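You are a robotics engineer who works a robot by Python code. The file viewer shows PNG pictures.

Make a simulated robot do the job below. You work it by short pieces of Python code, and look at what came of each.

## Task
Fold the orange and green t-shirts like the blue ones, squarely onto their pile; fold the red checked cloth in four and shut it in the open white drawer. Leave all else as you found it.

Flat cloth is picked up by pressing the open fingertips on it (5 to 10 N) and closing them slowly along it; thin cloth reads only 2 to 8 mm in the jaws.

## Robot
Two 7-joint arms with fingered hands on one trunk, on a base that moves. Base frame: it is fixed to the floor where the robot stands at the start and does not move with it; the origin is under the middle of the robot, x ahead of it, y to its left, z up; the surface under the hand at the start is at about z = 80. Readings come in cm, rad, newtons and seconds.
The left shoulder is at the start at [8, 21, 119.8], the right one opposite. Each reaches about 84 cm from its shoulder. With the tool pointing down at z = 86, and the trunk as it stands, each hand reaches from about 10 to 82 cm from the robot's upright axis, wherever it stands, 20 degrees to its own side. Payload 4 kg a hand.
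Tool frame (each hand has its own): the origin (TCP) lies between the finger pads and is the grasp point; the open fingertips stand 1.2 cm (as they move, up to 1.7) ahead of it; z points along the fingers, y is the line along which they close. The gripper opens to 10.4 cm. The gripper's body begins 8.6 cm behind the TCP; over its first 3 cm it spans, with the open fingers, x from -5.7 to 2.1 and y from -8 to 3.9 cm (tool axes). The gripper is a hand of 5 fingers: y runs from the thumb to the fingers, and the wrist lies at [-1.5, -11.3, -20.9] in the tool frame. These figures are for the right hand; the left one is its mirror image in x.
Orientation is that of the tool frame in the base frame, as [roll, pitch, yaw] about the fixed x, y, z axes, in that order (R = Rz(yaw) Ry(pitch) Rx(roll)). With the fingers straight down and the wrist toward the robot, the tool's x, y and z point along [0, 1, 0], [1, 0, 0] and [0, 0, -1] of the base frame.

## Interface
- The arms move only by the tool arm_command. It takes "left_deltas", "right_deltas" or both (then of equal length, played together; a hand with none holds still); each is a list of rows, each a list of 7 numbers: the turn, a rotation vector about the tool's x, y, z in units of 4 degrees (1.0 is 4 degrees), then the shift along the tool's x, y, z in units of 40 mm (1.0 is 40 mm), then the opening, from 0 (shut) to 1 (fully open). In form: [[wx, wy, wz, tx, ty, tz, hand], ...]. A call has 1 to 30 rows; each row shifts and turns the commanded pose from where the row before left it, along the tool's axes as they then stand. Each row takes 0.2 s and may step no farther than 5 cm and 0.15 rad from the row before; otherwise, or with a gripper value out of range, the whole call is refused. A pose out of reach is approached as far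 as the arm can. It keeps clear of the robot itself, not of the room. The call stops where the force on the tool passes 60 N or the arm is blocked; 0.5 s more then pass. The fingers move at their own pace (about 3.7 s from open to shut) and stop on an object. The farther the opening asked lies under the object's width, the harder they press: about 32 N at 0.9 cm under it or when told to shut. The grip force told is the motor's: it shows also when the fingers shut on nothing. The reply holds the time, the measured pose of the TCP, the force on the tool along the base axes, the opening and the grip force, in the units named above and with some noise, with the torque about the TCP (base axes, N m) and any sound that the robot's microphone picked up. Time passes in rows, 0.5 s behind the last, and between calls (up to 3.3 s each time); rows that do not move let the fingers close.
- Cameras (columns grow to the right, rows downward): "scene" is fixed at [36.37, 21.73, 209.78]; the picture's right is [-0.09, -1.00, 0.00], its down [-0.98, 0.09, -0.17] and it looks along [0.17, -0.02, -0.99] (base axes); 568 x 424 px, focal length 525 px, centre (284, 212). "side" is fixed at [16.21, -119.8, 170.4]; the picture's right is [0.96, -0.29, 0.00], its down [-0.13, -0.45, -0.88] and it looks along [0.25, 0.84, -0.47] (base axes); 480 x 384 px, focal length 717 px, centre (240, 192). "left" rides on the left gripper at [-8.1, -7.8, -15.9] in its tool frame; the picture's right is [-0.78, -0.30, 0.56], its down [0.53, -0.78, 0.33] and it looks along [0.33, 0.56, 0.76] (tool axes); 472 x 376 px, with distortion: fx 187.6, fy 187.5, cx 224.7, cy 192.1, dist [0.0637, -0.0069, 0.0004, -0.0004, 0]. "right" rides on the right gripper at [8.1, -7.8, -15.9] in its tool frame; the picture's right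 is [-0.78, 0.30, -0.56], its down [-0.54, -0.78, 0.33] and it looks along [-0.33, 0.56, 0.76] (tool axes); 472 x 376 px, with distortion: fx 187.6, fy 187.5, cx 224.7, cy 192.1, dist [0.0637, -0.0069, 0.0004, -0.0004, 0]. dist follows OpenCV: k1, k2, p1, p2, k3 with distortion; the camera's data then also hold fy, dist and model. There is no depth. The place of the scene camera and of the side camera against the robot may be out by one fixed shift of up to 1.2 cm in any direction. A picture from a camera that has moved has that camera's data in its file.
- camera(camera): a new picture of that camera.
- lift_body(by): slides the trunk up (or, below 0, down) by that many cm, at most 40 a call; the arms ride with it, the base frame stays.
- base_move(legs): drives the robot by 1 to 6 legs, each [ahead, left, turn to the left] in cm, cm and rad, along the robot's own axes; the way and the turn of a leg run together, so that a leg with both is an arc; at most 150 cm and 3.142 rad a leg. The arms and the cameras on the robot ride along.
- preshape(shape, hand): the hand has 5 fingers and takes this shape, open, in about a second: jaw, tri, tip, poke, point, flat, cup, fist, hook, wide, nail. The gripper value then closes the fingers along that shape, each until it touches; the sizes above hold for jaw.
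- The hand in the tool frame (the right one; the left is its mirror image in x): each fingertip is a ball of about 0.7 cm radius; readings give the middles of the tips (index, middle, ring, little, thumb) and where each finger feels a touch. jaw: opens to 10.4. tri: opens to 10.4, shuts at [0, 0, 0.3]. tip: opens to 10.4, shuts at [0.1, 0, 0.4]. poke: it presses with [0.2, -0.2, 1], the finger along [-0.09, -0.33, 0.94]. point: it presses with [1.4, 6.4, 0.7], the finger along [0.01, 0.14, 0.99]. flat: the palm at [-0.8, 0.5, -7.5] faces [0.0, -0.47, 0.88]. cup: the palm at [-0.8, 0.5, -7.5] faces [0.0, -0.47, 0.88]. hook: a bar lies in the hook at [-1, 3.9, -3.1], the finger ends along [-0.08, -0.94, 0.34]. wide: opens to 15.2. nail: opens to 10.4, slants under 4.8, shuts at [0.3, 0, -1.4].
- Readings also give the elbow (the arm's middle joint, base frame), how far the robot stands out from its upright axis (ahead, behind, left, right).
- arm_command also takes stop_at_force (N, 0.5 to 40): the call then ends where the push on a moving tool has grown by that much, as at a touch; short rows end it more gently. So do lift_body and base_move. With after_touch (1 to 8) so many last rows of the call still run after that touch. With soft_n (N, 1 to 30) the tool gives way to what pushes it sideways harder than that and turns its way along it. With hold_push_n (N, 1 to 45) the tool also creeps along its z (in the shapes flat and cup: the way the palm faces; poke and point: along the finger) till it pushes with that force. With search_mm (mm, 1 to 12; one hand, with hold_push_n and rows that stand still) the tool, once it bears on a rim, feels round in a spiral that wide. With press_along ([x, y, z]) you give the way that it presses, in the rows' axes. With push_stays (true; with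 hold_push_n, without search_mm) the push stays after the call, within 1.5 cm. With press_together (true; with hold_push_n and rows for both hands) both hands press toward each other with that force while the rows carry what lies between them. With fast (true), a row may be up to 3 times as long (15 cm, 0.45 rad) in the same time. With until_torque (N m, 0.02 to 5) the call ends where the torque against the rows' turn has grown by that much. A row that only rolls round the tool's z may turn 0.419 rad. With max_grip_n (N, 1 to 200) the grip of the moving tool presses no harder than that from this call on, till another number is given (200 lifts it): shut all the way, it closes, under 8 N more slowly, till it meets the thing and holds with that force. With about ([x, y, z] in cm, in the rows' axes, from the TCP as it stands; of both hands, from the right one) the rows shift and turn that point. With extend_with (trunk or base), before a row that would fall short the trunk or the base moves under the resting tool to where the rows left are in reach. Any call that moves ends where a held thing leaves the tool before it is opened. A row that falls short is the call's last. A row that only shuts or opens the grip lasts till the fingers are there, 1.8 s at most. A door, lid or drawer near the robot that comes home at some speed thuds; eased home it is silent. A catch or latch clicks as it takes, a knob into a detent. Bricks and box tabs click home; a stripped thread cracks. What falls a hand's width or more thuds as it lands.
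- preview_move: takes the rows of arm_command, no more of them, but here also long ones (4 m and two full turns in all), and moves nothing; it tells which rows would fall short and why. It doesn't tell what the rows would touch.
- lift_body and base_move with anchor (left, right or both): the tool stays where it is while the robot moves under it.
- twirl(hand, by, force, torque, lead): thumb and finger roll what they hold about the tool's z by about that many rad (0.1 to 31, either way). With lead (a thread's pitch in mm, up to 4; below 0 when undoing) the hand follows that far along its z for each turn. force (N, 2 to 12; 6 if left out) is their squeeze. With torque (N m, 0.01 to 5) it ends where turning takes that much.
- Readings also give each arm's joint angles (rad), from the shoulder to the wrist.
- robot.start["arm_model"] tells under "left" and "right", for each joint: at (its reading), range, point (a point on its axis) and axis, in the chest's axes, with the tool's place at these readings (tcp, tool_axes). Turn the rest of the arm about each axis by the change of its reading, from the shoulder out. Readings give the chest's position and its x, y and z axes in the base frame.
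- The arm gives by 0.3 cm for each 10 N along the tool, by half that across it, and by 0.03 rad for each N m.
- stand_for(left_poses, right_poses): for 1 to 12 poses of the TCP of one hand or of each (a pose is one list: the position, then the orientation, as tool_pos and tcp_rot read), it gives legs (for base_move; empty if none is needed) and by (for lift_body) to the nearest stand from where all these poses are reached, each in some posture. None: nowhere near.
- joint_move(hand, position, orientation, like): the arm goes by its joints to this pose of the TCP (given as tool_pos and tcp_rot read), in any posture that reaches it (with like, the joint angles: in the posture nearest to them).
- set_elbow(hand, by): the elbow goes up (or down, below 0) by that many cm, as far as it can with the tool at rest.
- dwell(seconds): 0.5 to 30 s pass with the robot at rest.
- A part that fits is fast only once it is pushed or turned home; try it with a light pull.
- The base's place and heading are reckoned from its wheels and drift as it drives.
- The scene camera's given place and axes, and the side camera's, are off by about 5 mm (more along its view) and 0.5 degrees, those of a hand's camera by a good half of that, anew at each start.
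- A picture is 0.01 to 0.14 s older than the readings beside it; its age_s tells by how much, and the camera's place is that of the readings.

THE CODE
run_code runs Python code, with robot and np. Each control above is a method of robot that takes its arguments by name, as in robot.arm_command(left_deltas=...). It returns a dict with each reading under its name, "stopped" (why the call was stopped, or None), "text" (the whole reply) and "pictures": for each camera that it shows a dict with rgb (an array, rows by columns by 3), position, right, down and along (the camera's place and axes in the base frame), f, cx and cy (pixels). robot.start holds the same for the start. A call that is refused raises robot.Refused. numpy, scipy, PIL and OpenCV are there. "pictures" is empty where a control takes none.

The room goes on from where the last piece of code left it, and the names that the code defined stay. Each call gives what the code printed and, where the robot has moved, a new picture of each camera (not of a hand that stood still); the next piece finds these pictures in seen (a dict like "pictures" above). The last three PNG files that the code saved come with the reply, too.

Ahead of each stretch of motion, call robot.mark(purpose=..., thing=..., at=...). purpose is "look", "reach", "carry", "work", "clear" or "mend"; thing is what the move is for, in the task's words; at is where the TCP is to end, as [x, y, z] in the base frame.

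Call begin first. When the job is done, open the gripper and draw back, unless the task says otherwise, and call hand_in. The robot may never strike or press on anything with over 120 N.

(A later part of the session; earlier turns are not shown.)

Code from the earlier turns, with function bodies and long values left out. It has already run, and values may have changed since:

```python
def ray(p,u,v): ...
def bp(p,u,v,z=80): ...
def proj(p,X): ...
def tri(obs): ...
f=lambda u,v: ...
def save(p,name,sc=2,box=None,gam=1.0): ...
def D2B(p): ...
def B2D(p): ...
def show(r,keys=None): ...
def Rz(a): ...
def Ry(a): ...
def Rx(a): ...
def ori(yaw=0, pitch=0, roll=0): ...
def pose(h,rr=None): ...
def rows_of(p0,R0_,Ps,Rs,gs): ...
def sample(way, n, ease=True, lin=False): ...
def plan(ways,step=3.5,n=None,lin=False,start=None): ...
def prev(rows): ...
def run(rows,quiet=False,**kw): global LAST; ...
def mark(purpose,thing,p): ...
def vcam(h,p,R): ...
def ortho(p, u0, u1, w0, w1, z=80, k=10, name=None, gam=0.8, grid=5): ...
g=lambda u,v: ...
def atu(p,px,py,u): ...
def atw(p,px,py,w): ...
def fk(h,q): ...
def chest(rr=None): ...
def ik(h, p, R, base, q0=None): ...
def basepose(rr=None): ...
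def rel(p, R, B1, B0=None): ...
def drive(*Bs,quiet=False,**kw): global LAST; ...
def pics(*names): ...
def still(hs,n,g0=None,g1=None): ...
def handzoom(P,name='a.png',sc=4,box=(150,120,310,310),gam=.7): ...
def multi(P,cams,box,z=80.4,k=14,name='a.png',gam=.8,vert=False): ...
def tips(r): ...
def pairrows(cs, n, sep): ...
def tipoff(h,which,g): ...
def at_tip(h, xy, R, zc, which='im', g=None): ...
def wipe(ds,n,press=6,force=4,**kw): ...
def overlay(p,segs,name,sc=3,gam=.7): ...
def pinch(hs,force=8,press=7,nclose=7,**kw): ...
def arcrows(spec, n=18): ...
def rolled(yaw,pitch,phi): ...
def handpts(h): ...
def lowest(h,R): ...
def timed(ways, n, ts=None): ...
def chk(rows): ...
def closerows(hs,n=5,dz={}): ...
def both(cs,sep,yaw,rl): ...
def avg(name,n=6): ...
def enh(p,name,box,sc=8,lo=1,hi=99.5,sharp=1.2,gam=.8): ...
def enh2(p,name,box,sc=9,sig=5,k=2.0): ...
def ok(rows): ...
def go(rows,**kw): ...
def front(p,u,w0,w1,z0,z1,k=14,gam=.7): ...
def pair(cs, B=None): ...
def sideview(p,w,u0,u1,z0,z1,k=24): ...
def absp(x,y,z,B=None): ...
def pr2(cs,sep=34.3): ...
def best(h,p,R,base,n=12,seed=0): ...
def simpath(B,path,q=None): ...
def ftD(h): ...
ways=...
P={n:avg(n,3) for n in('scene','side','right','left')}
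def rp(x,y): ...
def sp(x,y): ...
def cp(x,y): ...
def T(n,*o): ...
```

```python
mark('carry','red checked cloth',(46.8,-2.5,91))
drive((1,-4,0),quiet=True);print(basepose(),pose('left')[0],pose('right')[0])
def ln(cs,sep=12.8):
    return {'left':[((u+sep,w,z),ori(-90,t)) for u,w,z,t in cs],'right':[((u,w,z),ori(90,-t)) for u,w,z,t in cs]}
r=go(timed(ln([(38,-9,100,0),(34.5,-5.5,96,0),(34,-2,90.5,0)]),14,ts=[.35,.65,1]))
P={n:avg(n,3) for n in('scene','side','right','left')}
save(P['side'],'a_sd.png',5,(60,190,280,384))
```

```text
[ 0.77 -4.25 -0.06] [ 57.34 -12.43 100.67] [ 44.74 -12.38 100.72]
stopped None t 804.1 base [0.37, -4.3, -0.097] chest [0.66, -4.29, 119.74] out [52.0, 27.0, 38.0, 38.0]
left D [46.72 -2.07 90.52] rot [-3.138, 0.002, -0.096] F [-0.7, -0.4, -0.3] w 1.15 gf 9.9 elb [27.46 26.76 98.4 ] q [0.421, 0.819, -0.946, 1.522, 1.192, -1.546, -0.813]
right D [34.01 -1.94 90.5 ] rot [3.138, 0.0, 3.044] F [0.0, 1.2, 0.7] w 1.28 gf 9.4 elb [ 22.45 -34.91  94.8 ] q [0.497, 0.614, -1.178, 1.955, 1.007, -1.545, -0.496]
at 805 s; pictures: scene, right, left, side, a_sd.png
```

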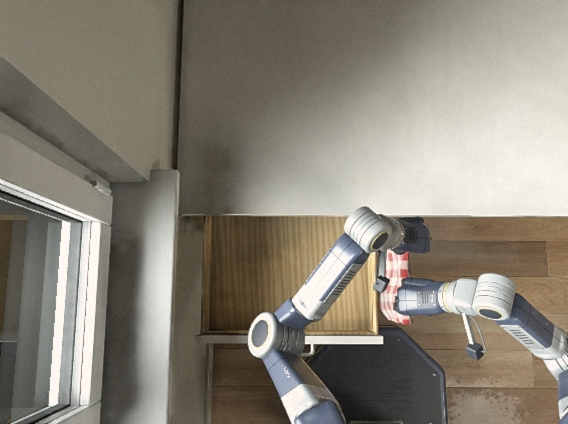

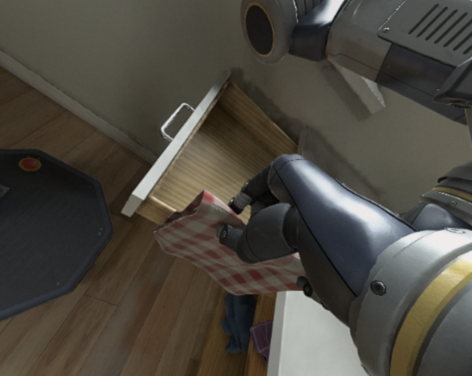

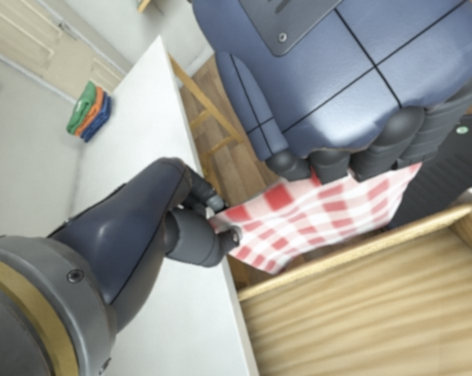

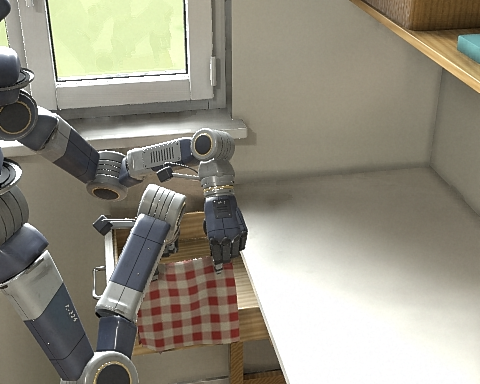

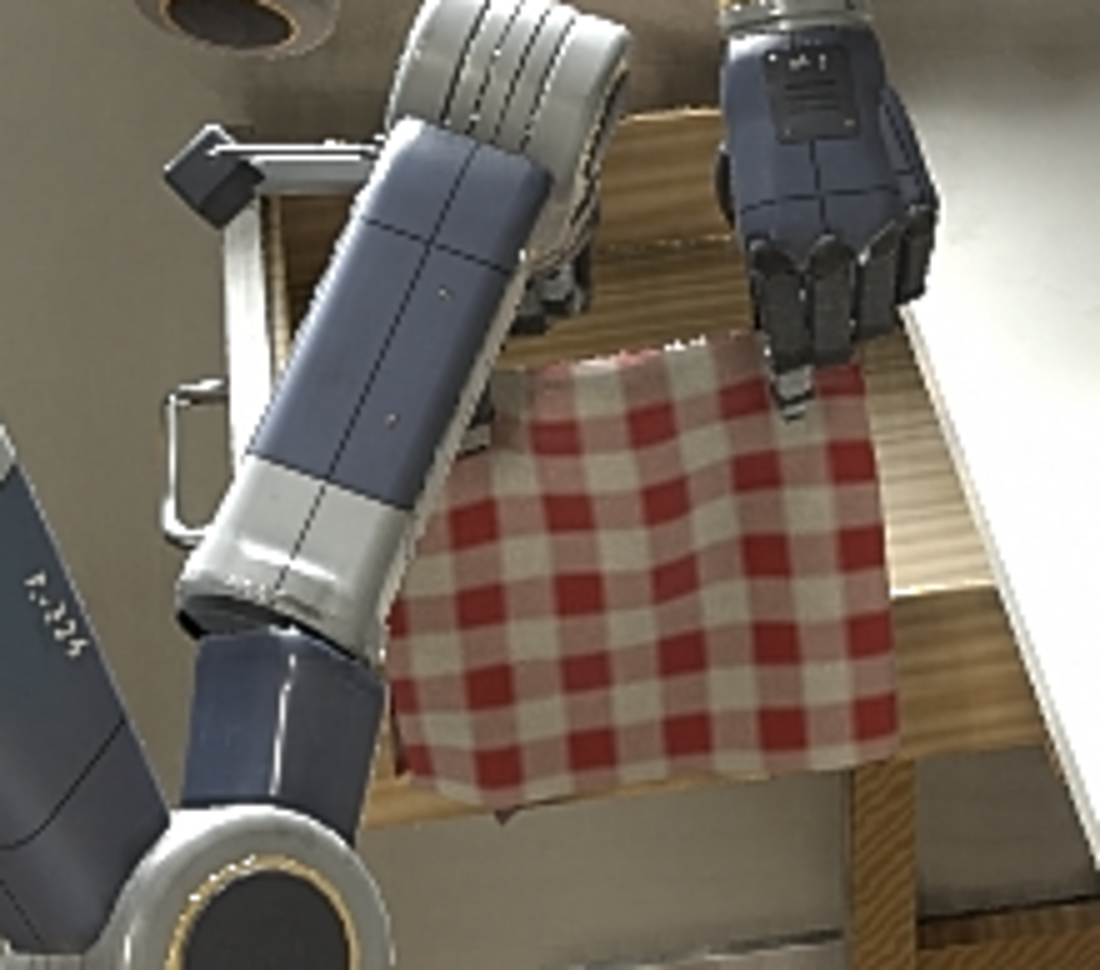

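```python
mark('carry','red checked cloth',(46.8,16,77.5))
r=go(timed(ln([(34,1.5,85.5,3),(34,8,81,8),(34,16,77.5,10)]),16,ts=[.3,.64,1]))
P={n:avg(n,3) for n in('scene','side','right','left')}
save(P['side'],'a_sd.png',5,(60,170,280,364))
save(P['scene'],'a_s.png',5,(190,190,420,365))
```

```text
stopped None t 809.0 base [0.37, -4.3, -0.097] chest [0.66, -4.16, 119.75] out [52.0, 27.0, 41.0, 29.0]
left D [46.89 16.04 77.41] rot [2.967, -0.002, -0.096] F [-1.9, -1.0, -1.0] w 1.15 gf 10.1 elb [18.07 30.37 94.6 ] q [0.878, 0.618, -0.935, 1.166, 1.302, -1.595, -1.607]
right D [34.   15.92 77.5 ] rot [-2.965, 0.002, 3.049] F [-0.2, 1.6, -0.7] w 1.28 gf 9.5 elb [ 28.95 -21.02  97.9 ] q [-0.298, 0.784, -1.143, 1.211, 0.822, -1.141, -0.286]
at 809 s; pictures: scene, right, left, side, a_sd.png, a_s.png
```

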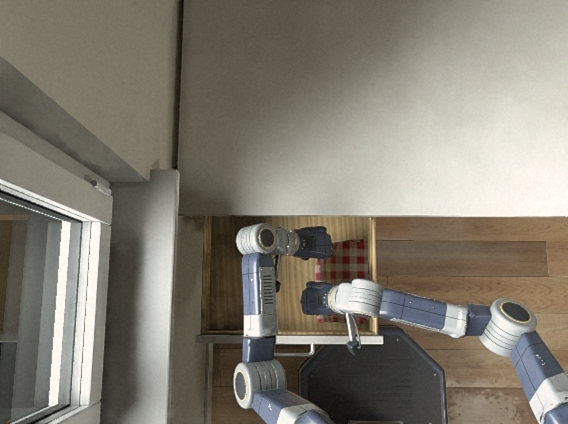

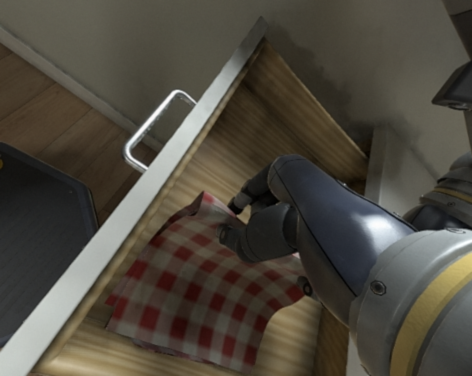

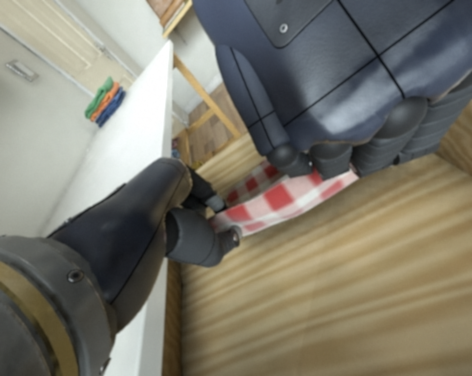

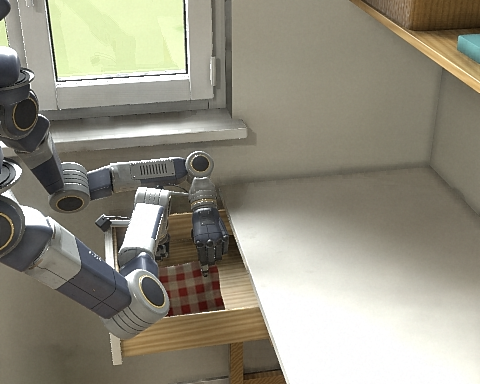

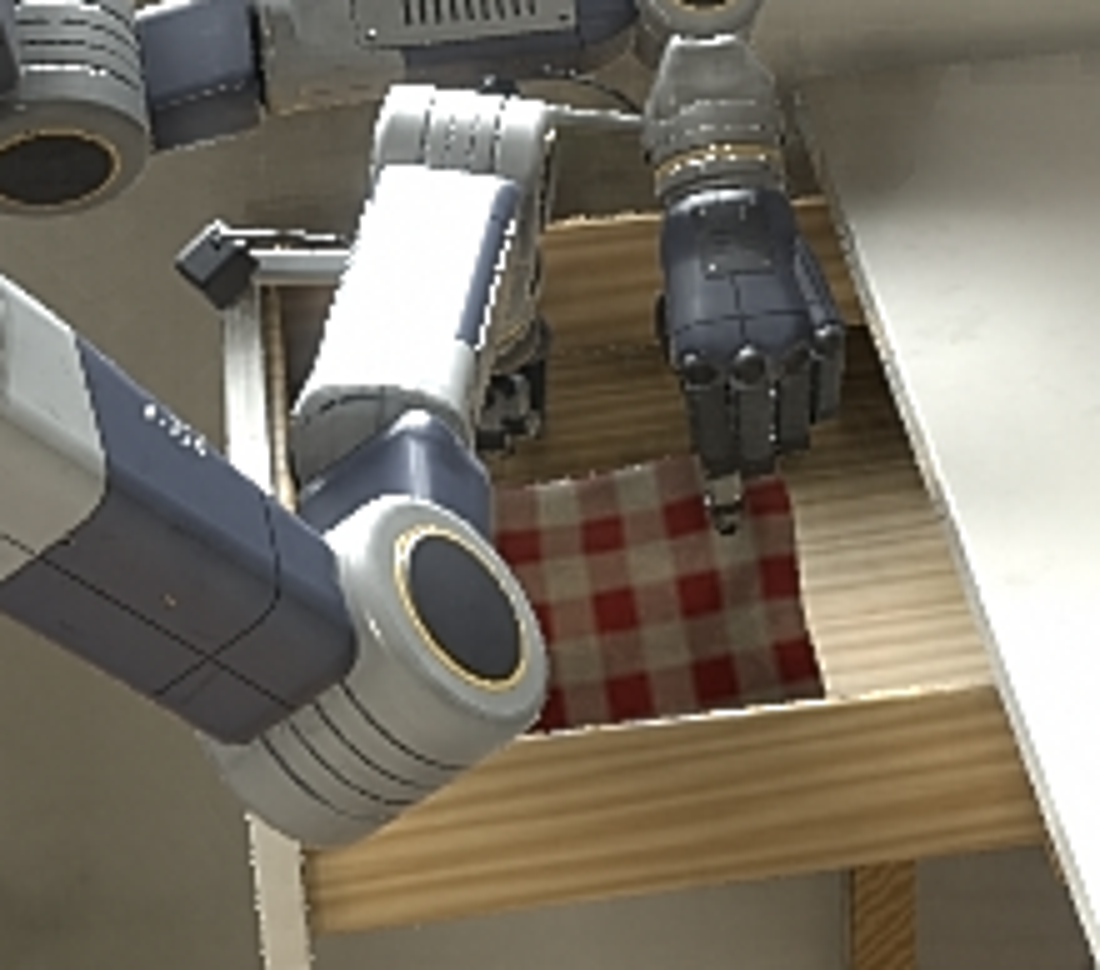

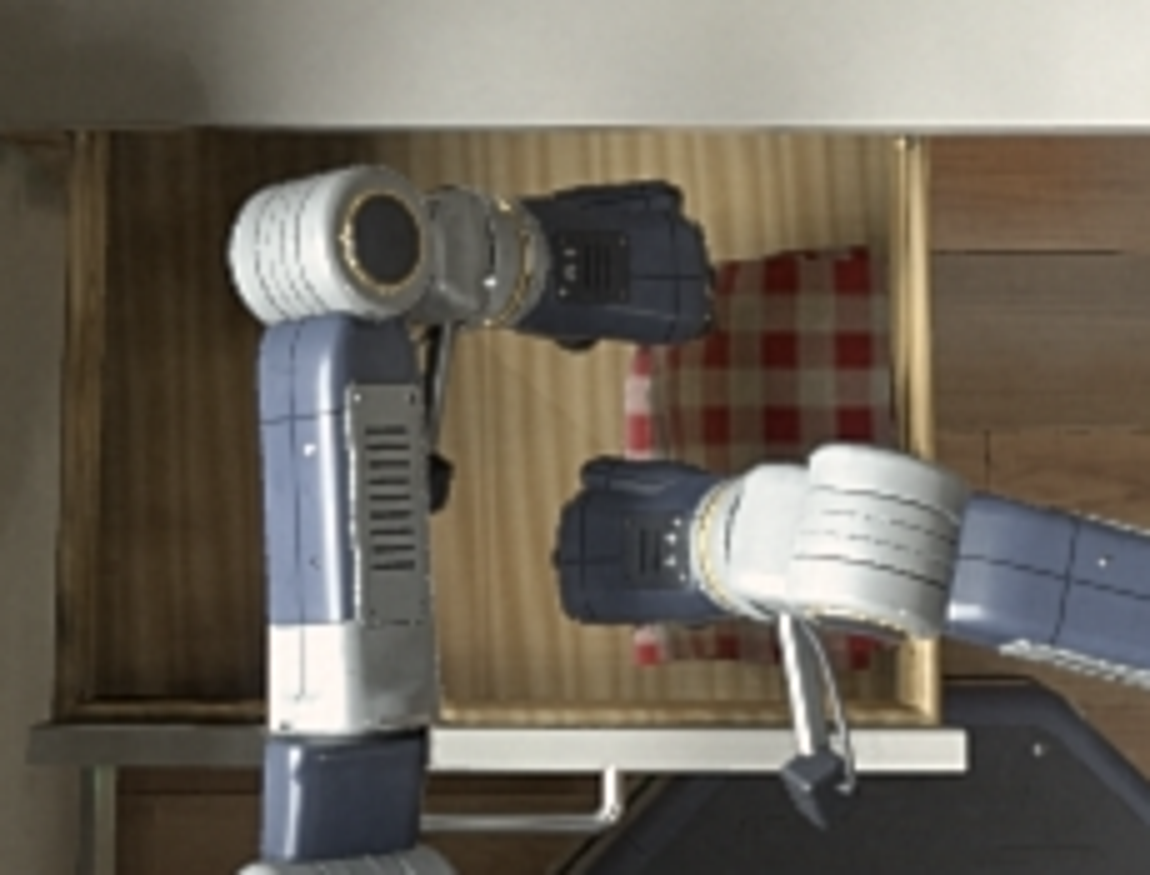

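```python
mark('carry','red checked cloth',(46.9,24.5,71.2))
ways={'left':[((46.9,20.5,73.8),ori(-90,10)),((47,24.5,71.3),ori(-90,9))],
      'right':[((34,20.5,73.8),ori(90,-12)),((34,24.5,71.3),ori(90,-14))]}
r=go(timed(ways,10,ts=[.5,1]))
P={n:avg(n,4) for n in('scene','side','right','left')}
save(P['right'],'a_r.png',4,(90,150,340,376),gam=.6)
save(P['scene'],'a_s.png',5,(190,190,420,365),gam=.6)
```

```text
stopped None t 811.5 base [0.37, -4.3, -0.097] chest [0.67, -4.08, 119.75] out [52.0, 27.0, 49.0, 30.0]
left D [46.97 24.45 71.26] rot [2.976, 0.002, -0.095] F [-1.6, -0.5, -1.5] w 1.15 gf 10.2 elb [19.63 31.93 96.2 ] q [0.873, 0.709, -0.885, 0.775, 1.319, -1.585, -1.944]
right D [34.01 24.51 71.25] rot [-2.899, 0.0, 3.04] F [0.3, 0.4, -0.1] w 1.28 gf 10.0 elb [ 26.95  -9.66 101.7 ] q [-0.782, 0.96, -1.014, 0.517, 0.974, -0.902, -0.41]
at 811 s; pictures: scene, right, left, side, a_r.png, a_s.png
```

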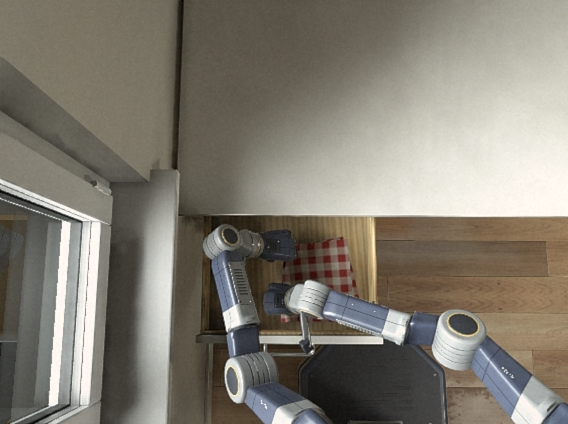

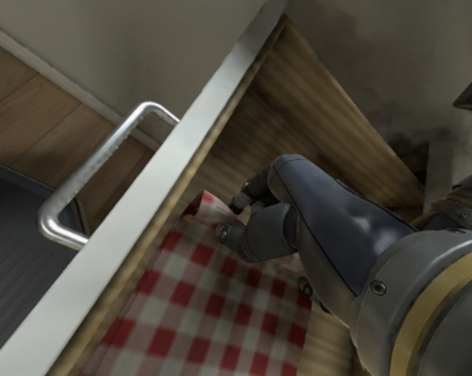

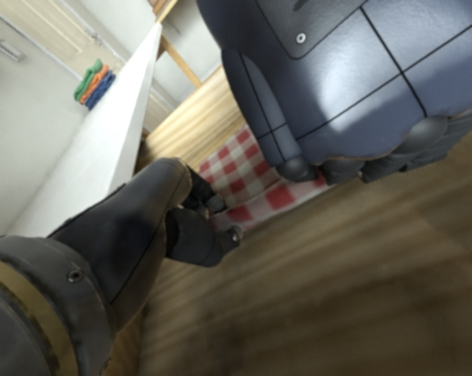

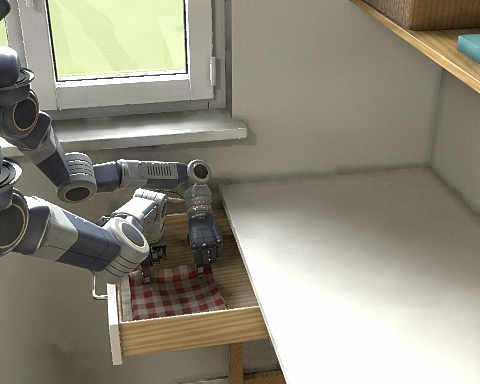

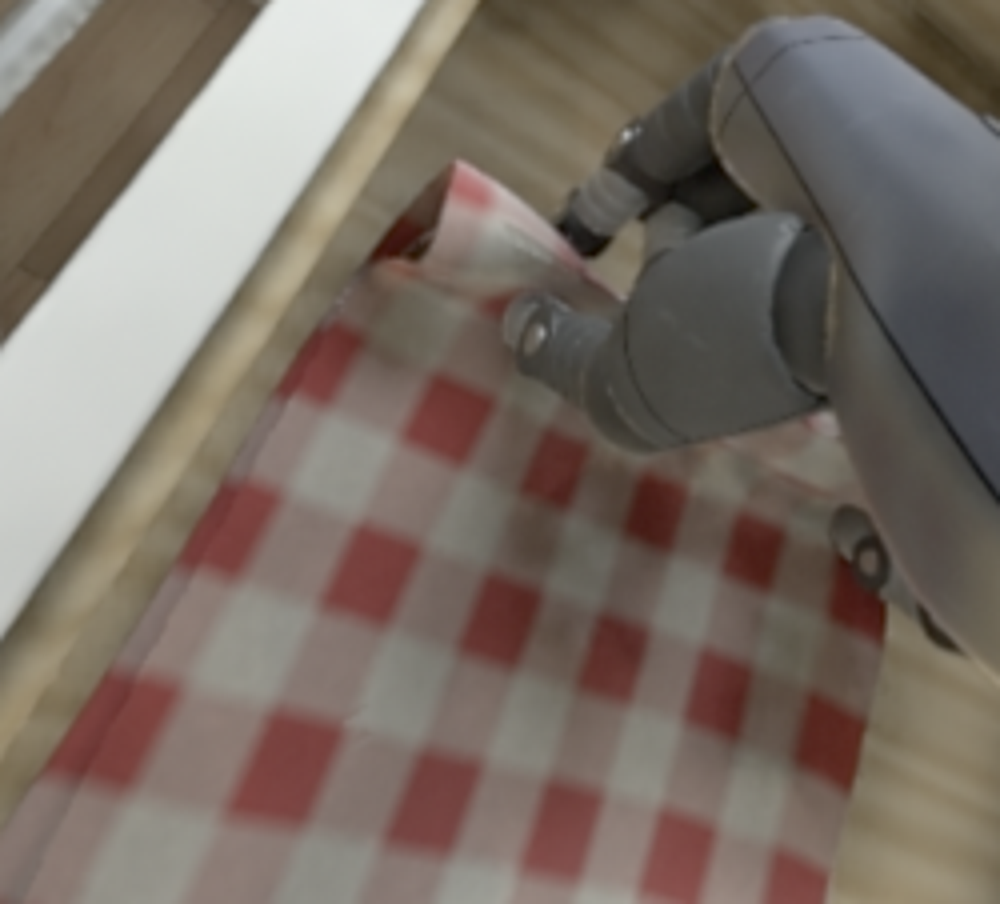

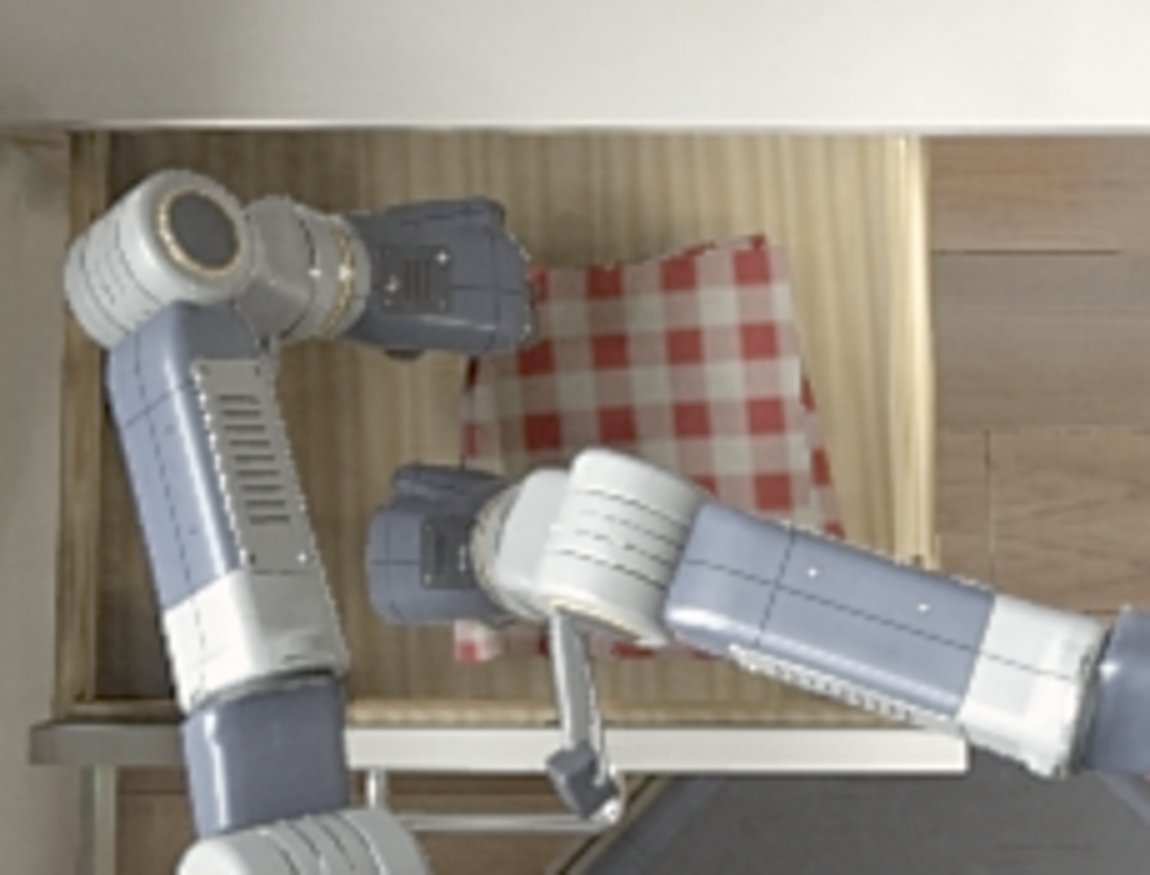

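```python
mark('clear','red checked cloth',(47,27.5,72))
ways={'left':[((47,26.2,71.4),ori(-90,5),.42),((47,27.6,72),ori(-90,1),.5)],
      'right':[((34,26.2,71.4),ori(90,-11),.42),((34,27.6,72),ori(90,-7),.5)]}
r=go(timed(ways,11,ts=[.65,1]))
P={n:avg(n,4) for n in('scene','side','right','left')}
handzoom(P,'a_hz.png',gam=.6)
save(P['scene'],'a_s.png',5,(190,190,420,365),gam=.6)
save(P['side'],'a_sd.png',7,(100,220,260,340),gam=.6)
```

```text
stopped None t 814.2 base [0.37, -4.3, -0.097] chest [0.67, -4.08, 119.73] out [52.0, 27.0, 49.0, 30.0]
left D [47.03 27.61 71.98] rot [3.129, 0.002, -0.096] F [-1.0, -0.2, -1.2] w 5.13 gf 0.1 elb [19.11 33.18 96.7 ] q [0.932, 0.737, -0.962, 0.876, 1.229, -1.566, -1.866]
right D [34.03 27.57 72.01] rot [-3.014, -0.002, 3.049] F [0.5, 1.5, -0.5] w 5.12 gf 0.0 elb [ 26.38  -8.91 101.7 ] q [-0.815, 0.965, -0.955, 0.471, 1.026, -0.798, -0.496]
at 814 s; pictures: scene, right, left, side, a_hz.png, a_s.png, a_sd.png
```

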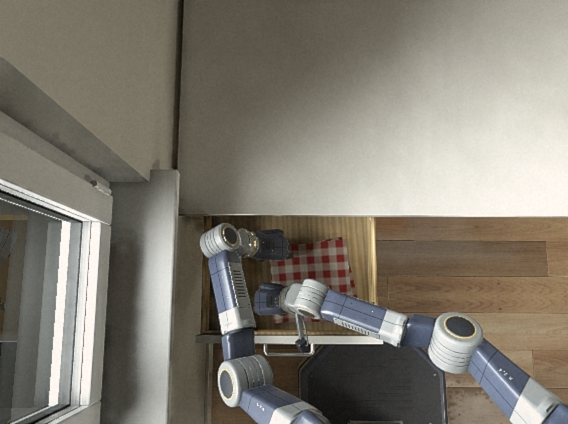

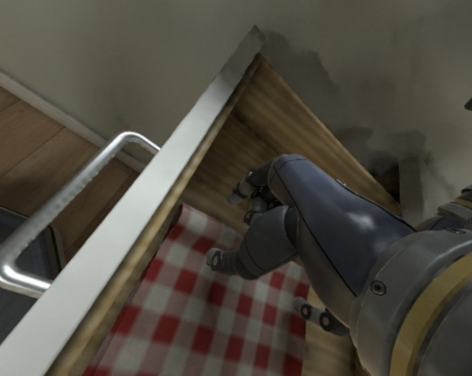

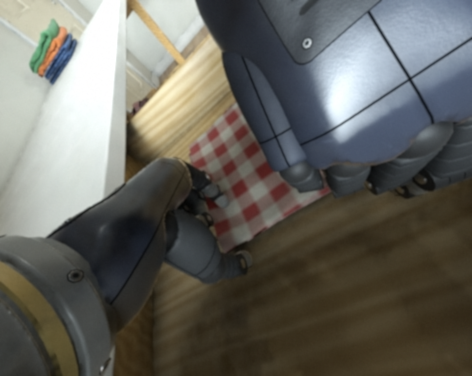

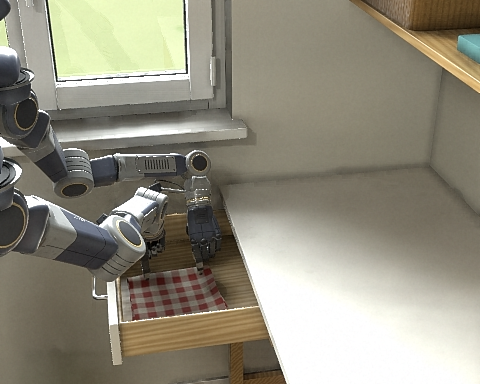

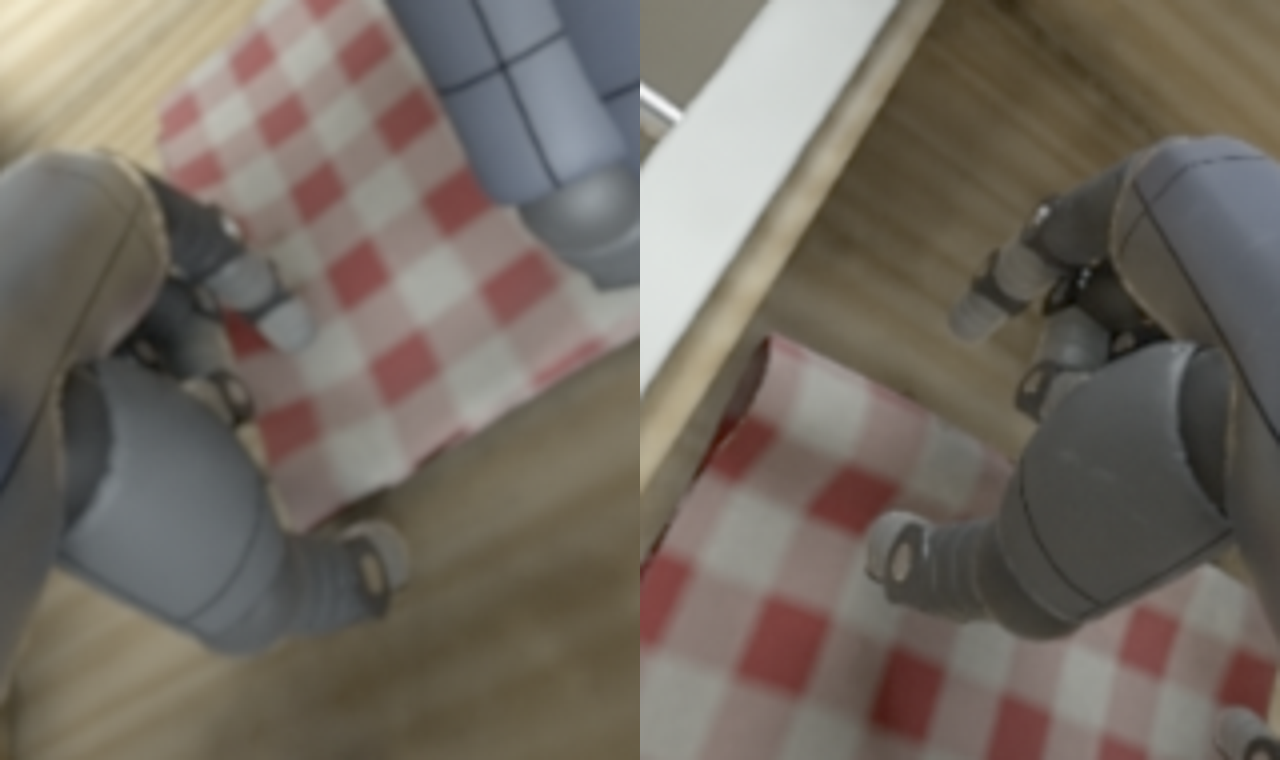

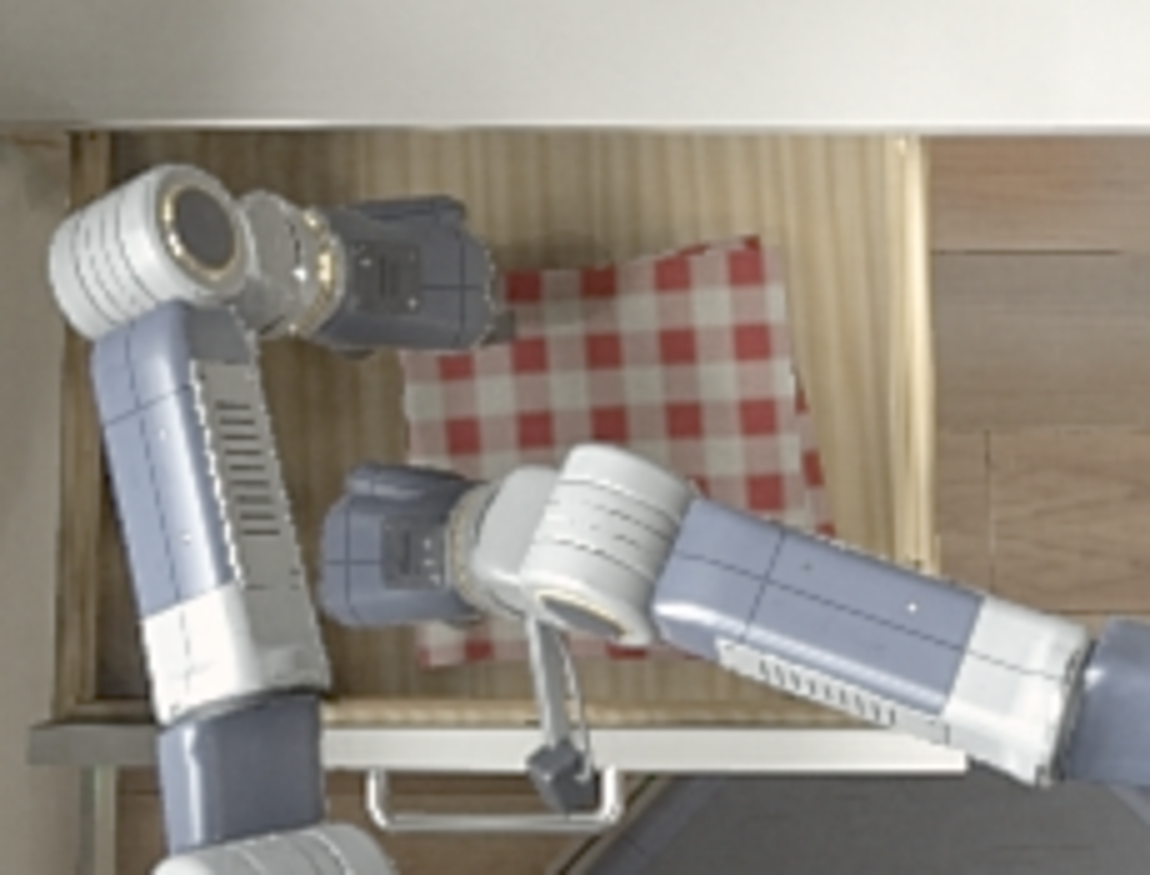

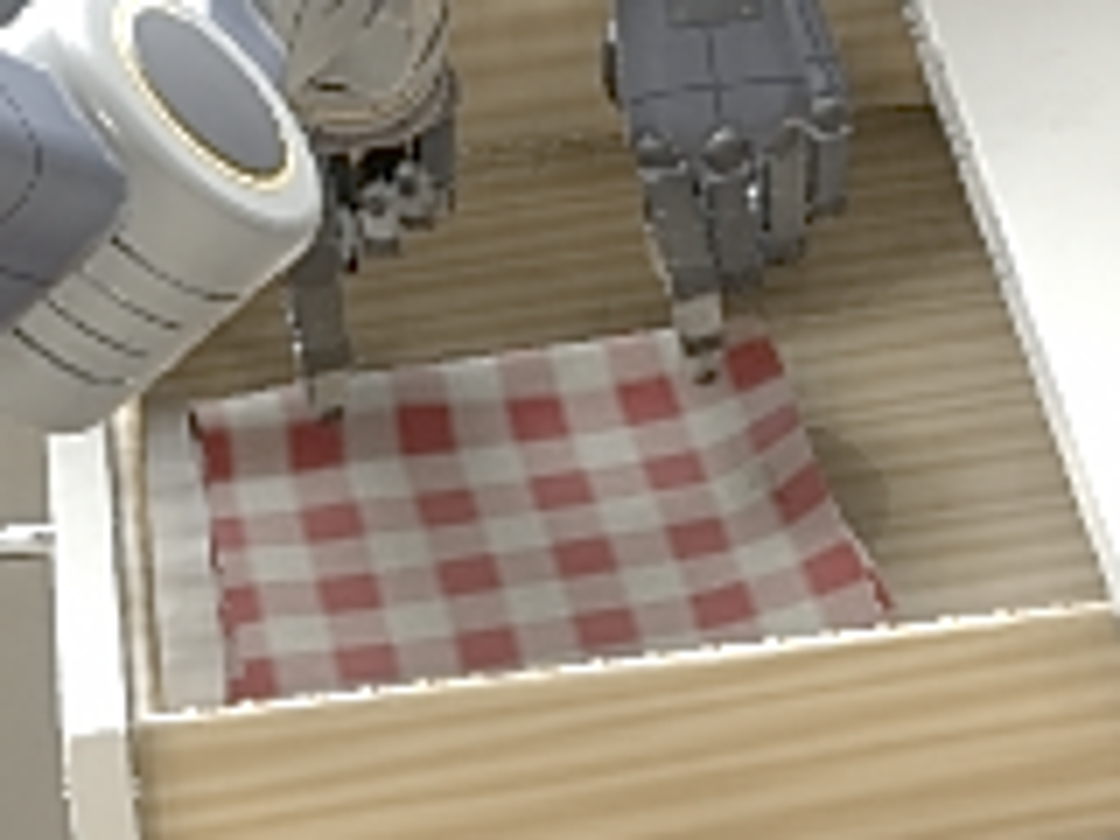

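```python
mark('clear','red checked cloth',(30,-5,85))
ways={'left':[((46.8,27,77),ori(-88,0),.5),((46,27,85),ori(-65,0),.5),((50,32,91),ori(-25,5),.5)],
      'right':[((34,26,77),ori(90,-5),.5),((33,13,84.5),ori(78,3),.5),((30,-5,85),ori(55,12),.5)]}
r=go(timed(ways,18,ts=[.22,.58,1]))
P={n:avg(n,5) for n in('scene','side','right','left')}
save(P['scene'],'a_s.png',8,(250,215,390,345),gam=.6)
save(P['side'],'a_sd.png',7,(100,220,260,340),gam=.6)
multi(P,['scene','left','right'],(24,56,0,36),69.8,14,'a_multi.png',gam=.6)
```

```text
stopped None t 818.9 base [0.37, -4.3, -0.097] chest [0.52, -4.16, 119.78] out [54.0, 27.0, 48.0, 30.0]
left D [49.92 31.99 91.11] rot [3.051, 0.002, 1.037] F [-1.4, -0.3, -1.9] w 5.14 gf 0.1 elb [13.82 32.78 94.8 ] q [1.189, 0.639, -0.759, 1.641, 0.949, -1.489, -0.614]
right D [29.91 -5.08 84.91] rot [2.932, -0.002, 2.435] F [0.7, 0.5, 0.5] w 5.13 gf 0.1 elb [ -6.74 -18.73  94.9 ] q [0.468, -0.538, -0.63, 2.243, 0.38, -1.269, -0.974]
at 819 s; pictures: scene, right, left, side, a_s.png, a_sd.png, a_multi.png
```

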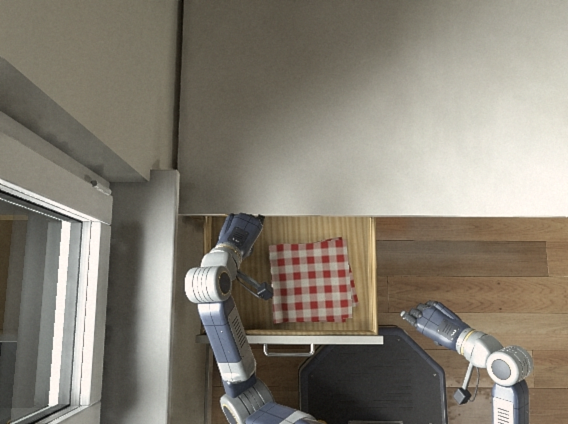

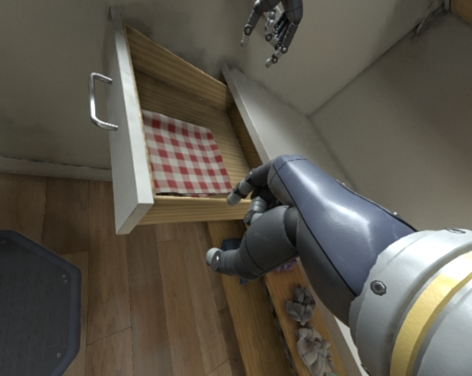

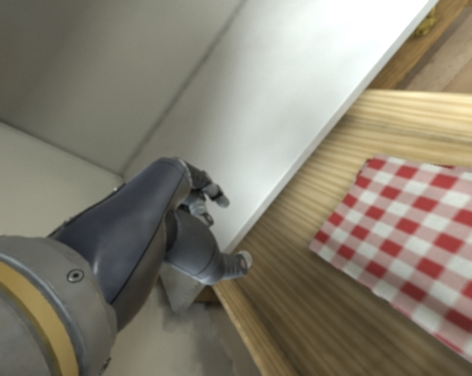

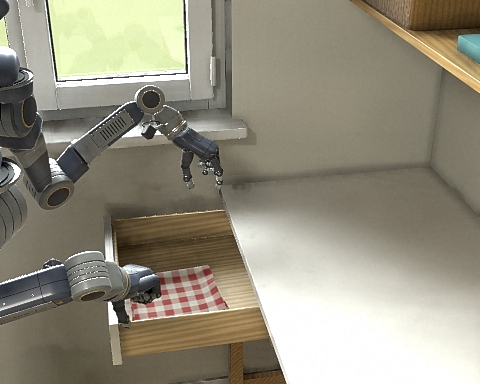

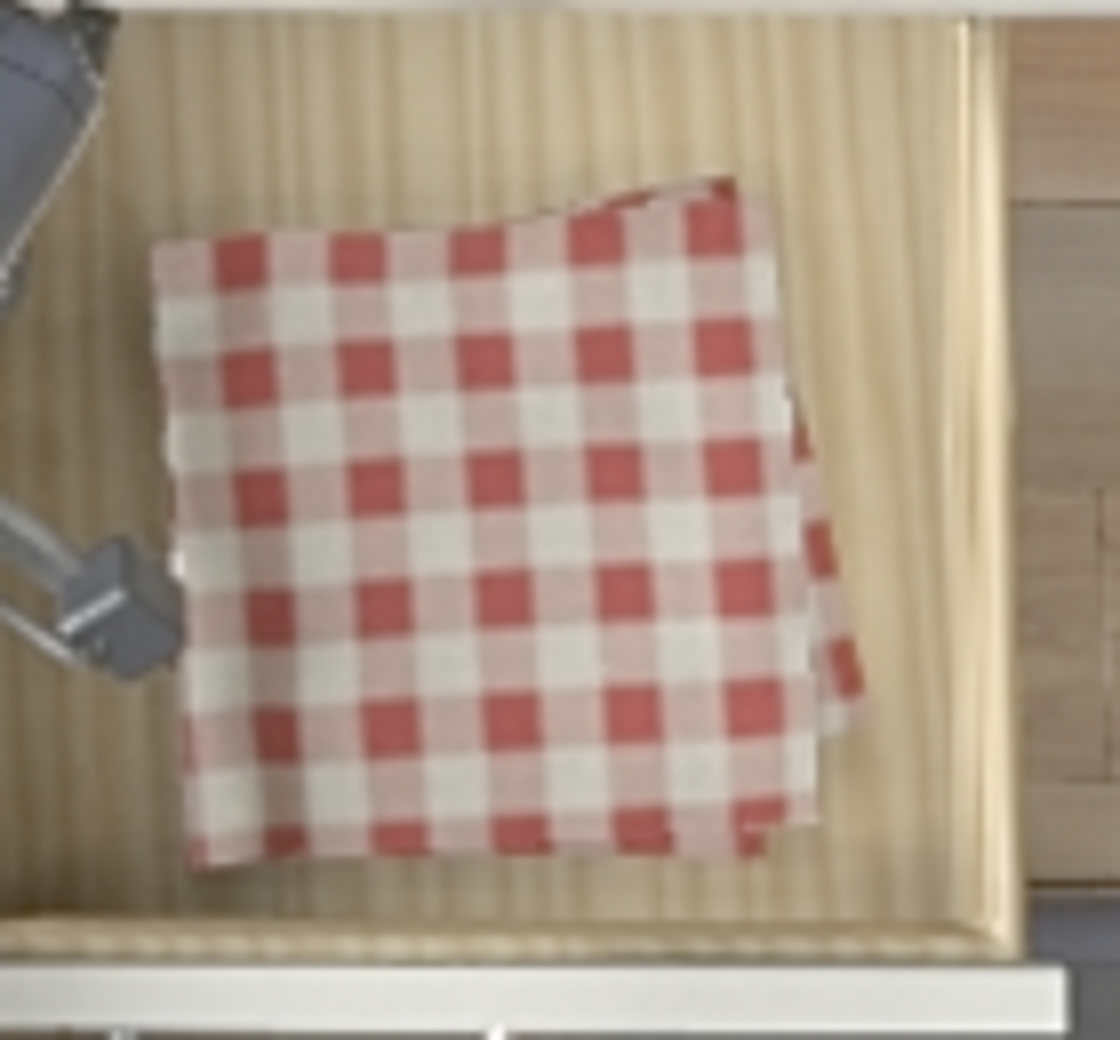

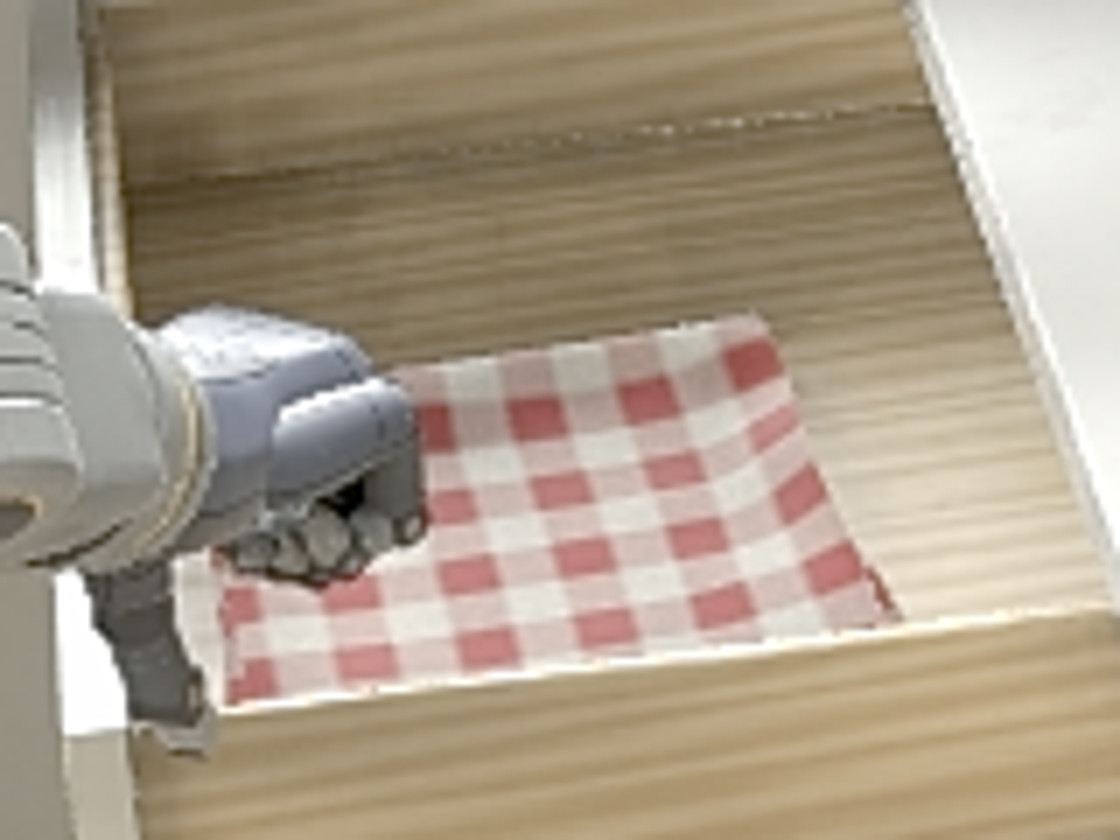

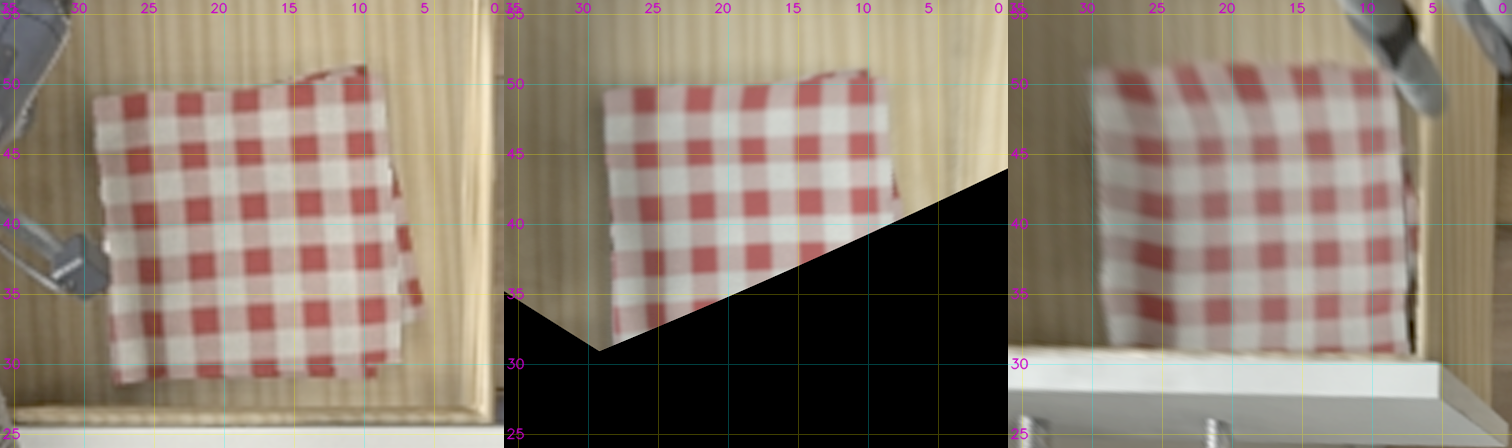

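```python
mark('mend','red checked cloth',(32.0,8.3,73.2))
Rt=ori(-40,0,-22)
ways={'left':[((40,18,85),ori(-33,2,-10),.42),((33,9.5,78),Rt,.375),((32.0,8.3,73.2),Rt,.375)]}
r=go(timed(ways,15,ts=[.45,.78,1]),stop_at_force=8) if False else go(timed(ways,15,ts=[.45,.78,1]))
P={n:avg(n,6) for n in('scene','side','left')}
F=ftD('left');print('index',F[0].round(2),'thumb',F[4].round(2),proj(P['left'],D2B(F[0]))[0,:2].round(1),proj(P['left'],D2B(F[4]))[0,:2].round(1))
save(P['left'],'a_l.png',6,(170,140,340,310),gam=.7)
ortho(P['left'],25,41,1,17,z=69.2,k=48,name='a1.png',gam=.7,grid=2);
```

```text
stopped None t 822.8 base [0.37, -4.3, -0.097] chest [0.46, -4.27, 119.79] out [39.0, 27.0, 33.0, 30.0]
left D [32.03  8.23 73.07] rot [3.142, 0.382, 0.778] F [-1.6, 0.3, -0.2] w 3.77 gf 0.0 elb [ 4.41  5.35 92.3 ] q [1.316, -0.365, -0.737, 1.768, 0.482, -1.63, -1.164]
right D [29.89 -5.14 84.91] rot [2.93, -0.003, 2.435] F [0.4, 0.3, 0.4] w 5.13 gf 0.0 elb [ -6.74 -18.73  94.8 ] q [0.469, -0.536, -0.632, 2.241, 0.38, -1.269, -0.972]
index [33.97  6.39 72.71] thumb [29.81  9.89 72.73] [221.9 206.2] [238.1 253.3]
at 823 s; pictures: scene, left, side, a_l.png, a1.png
```

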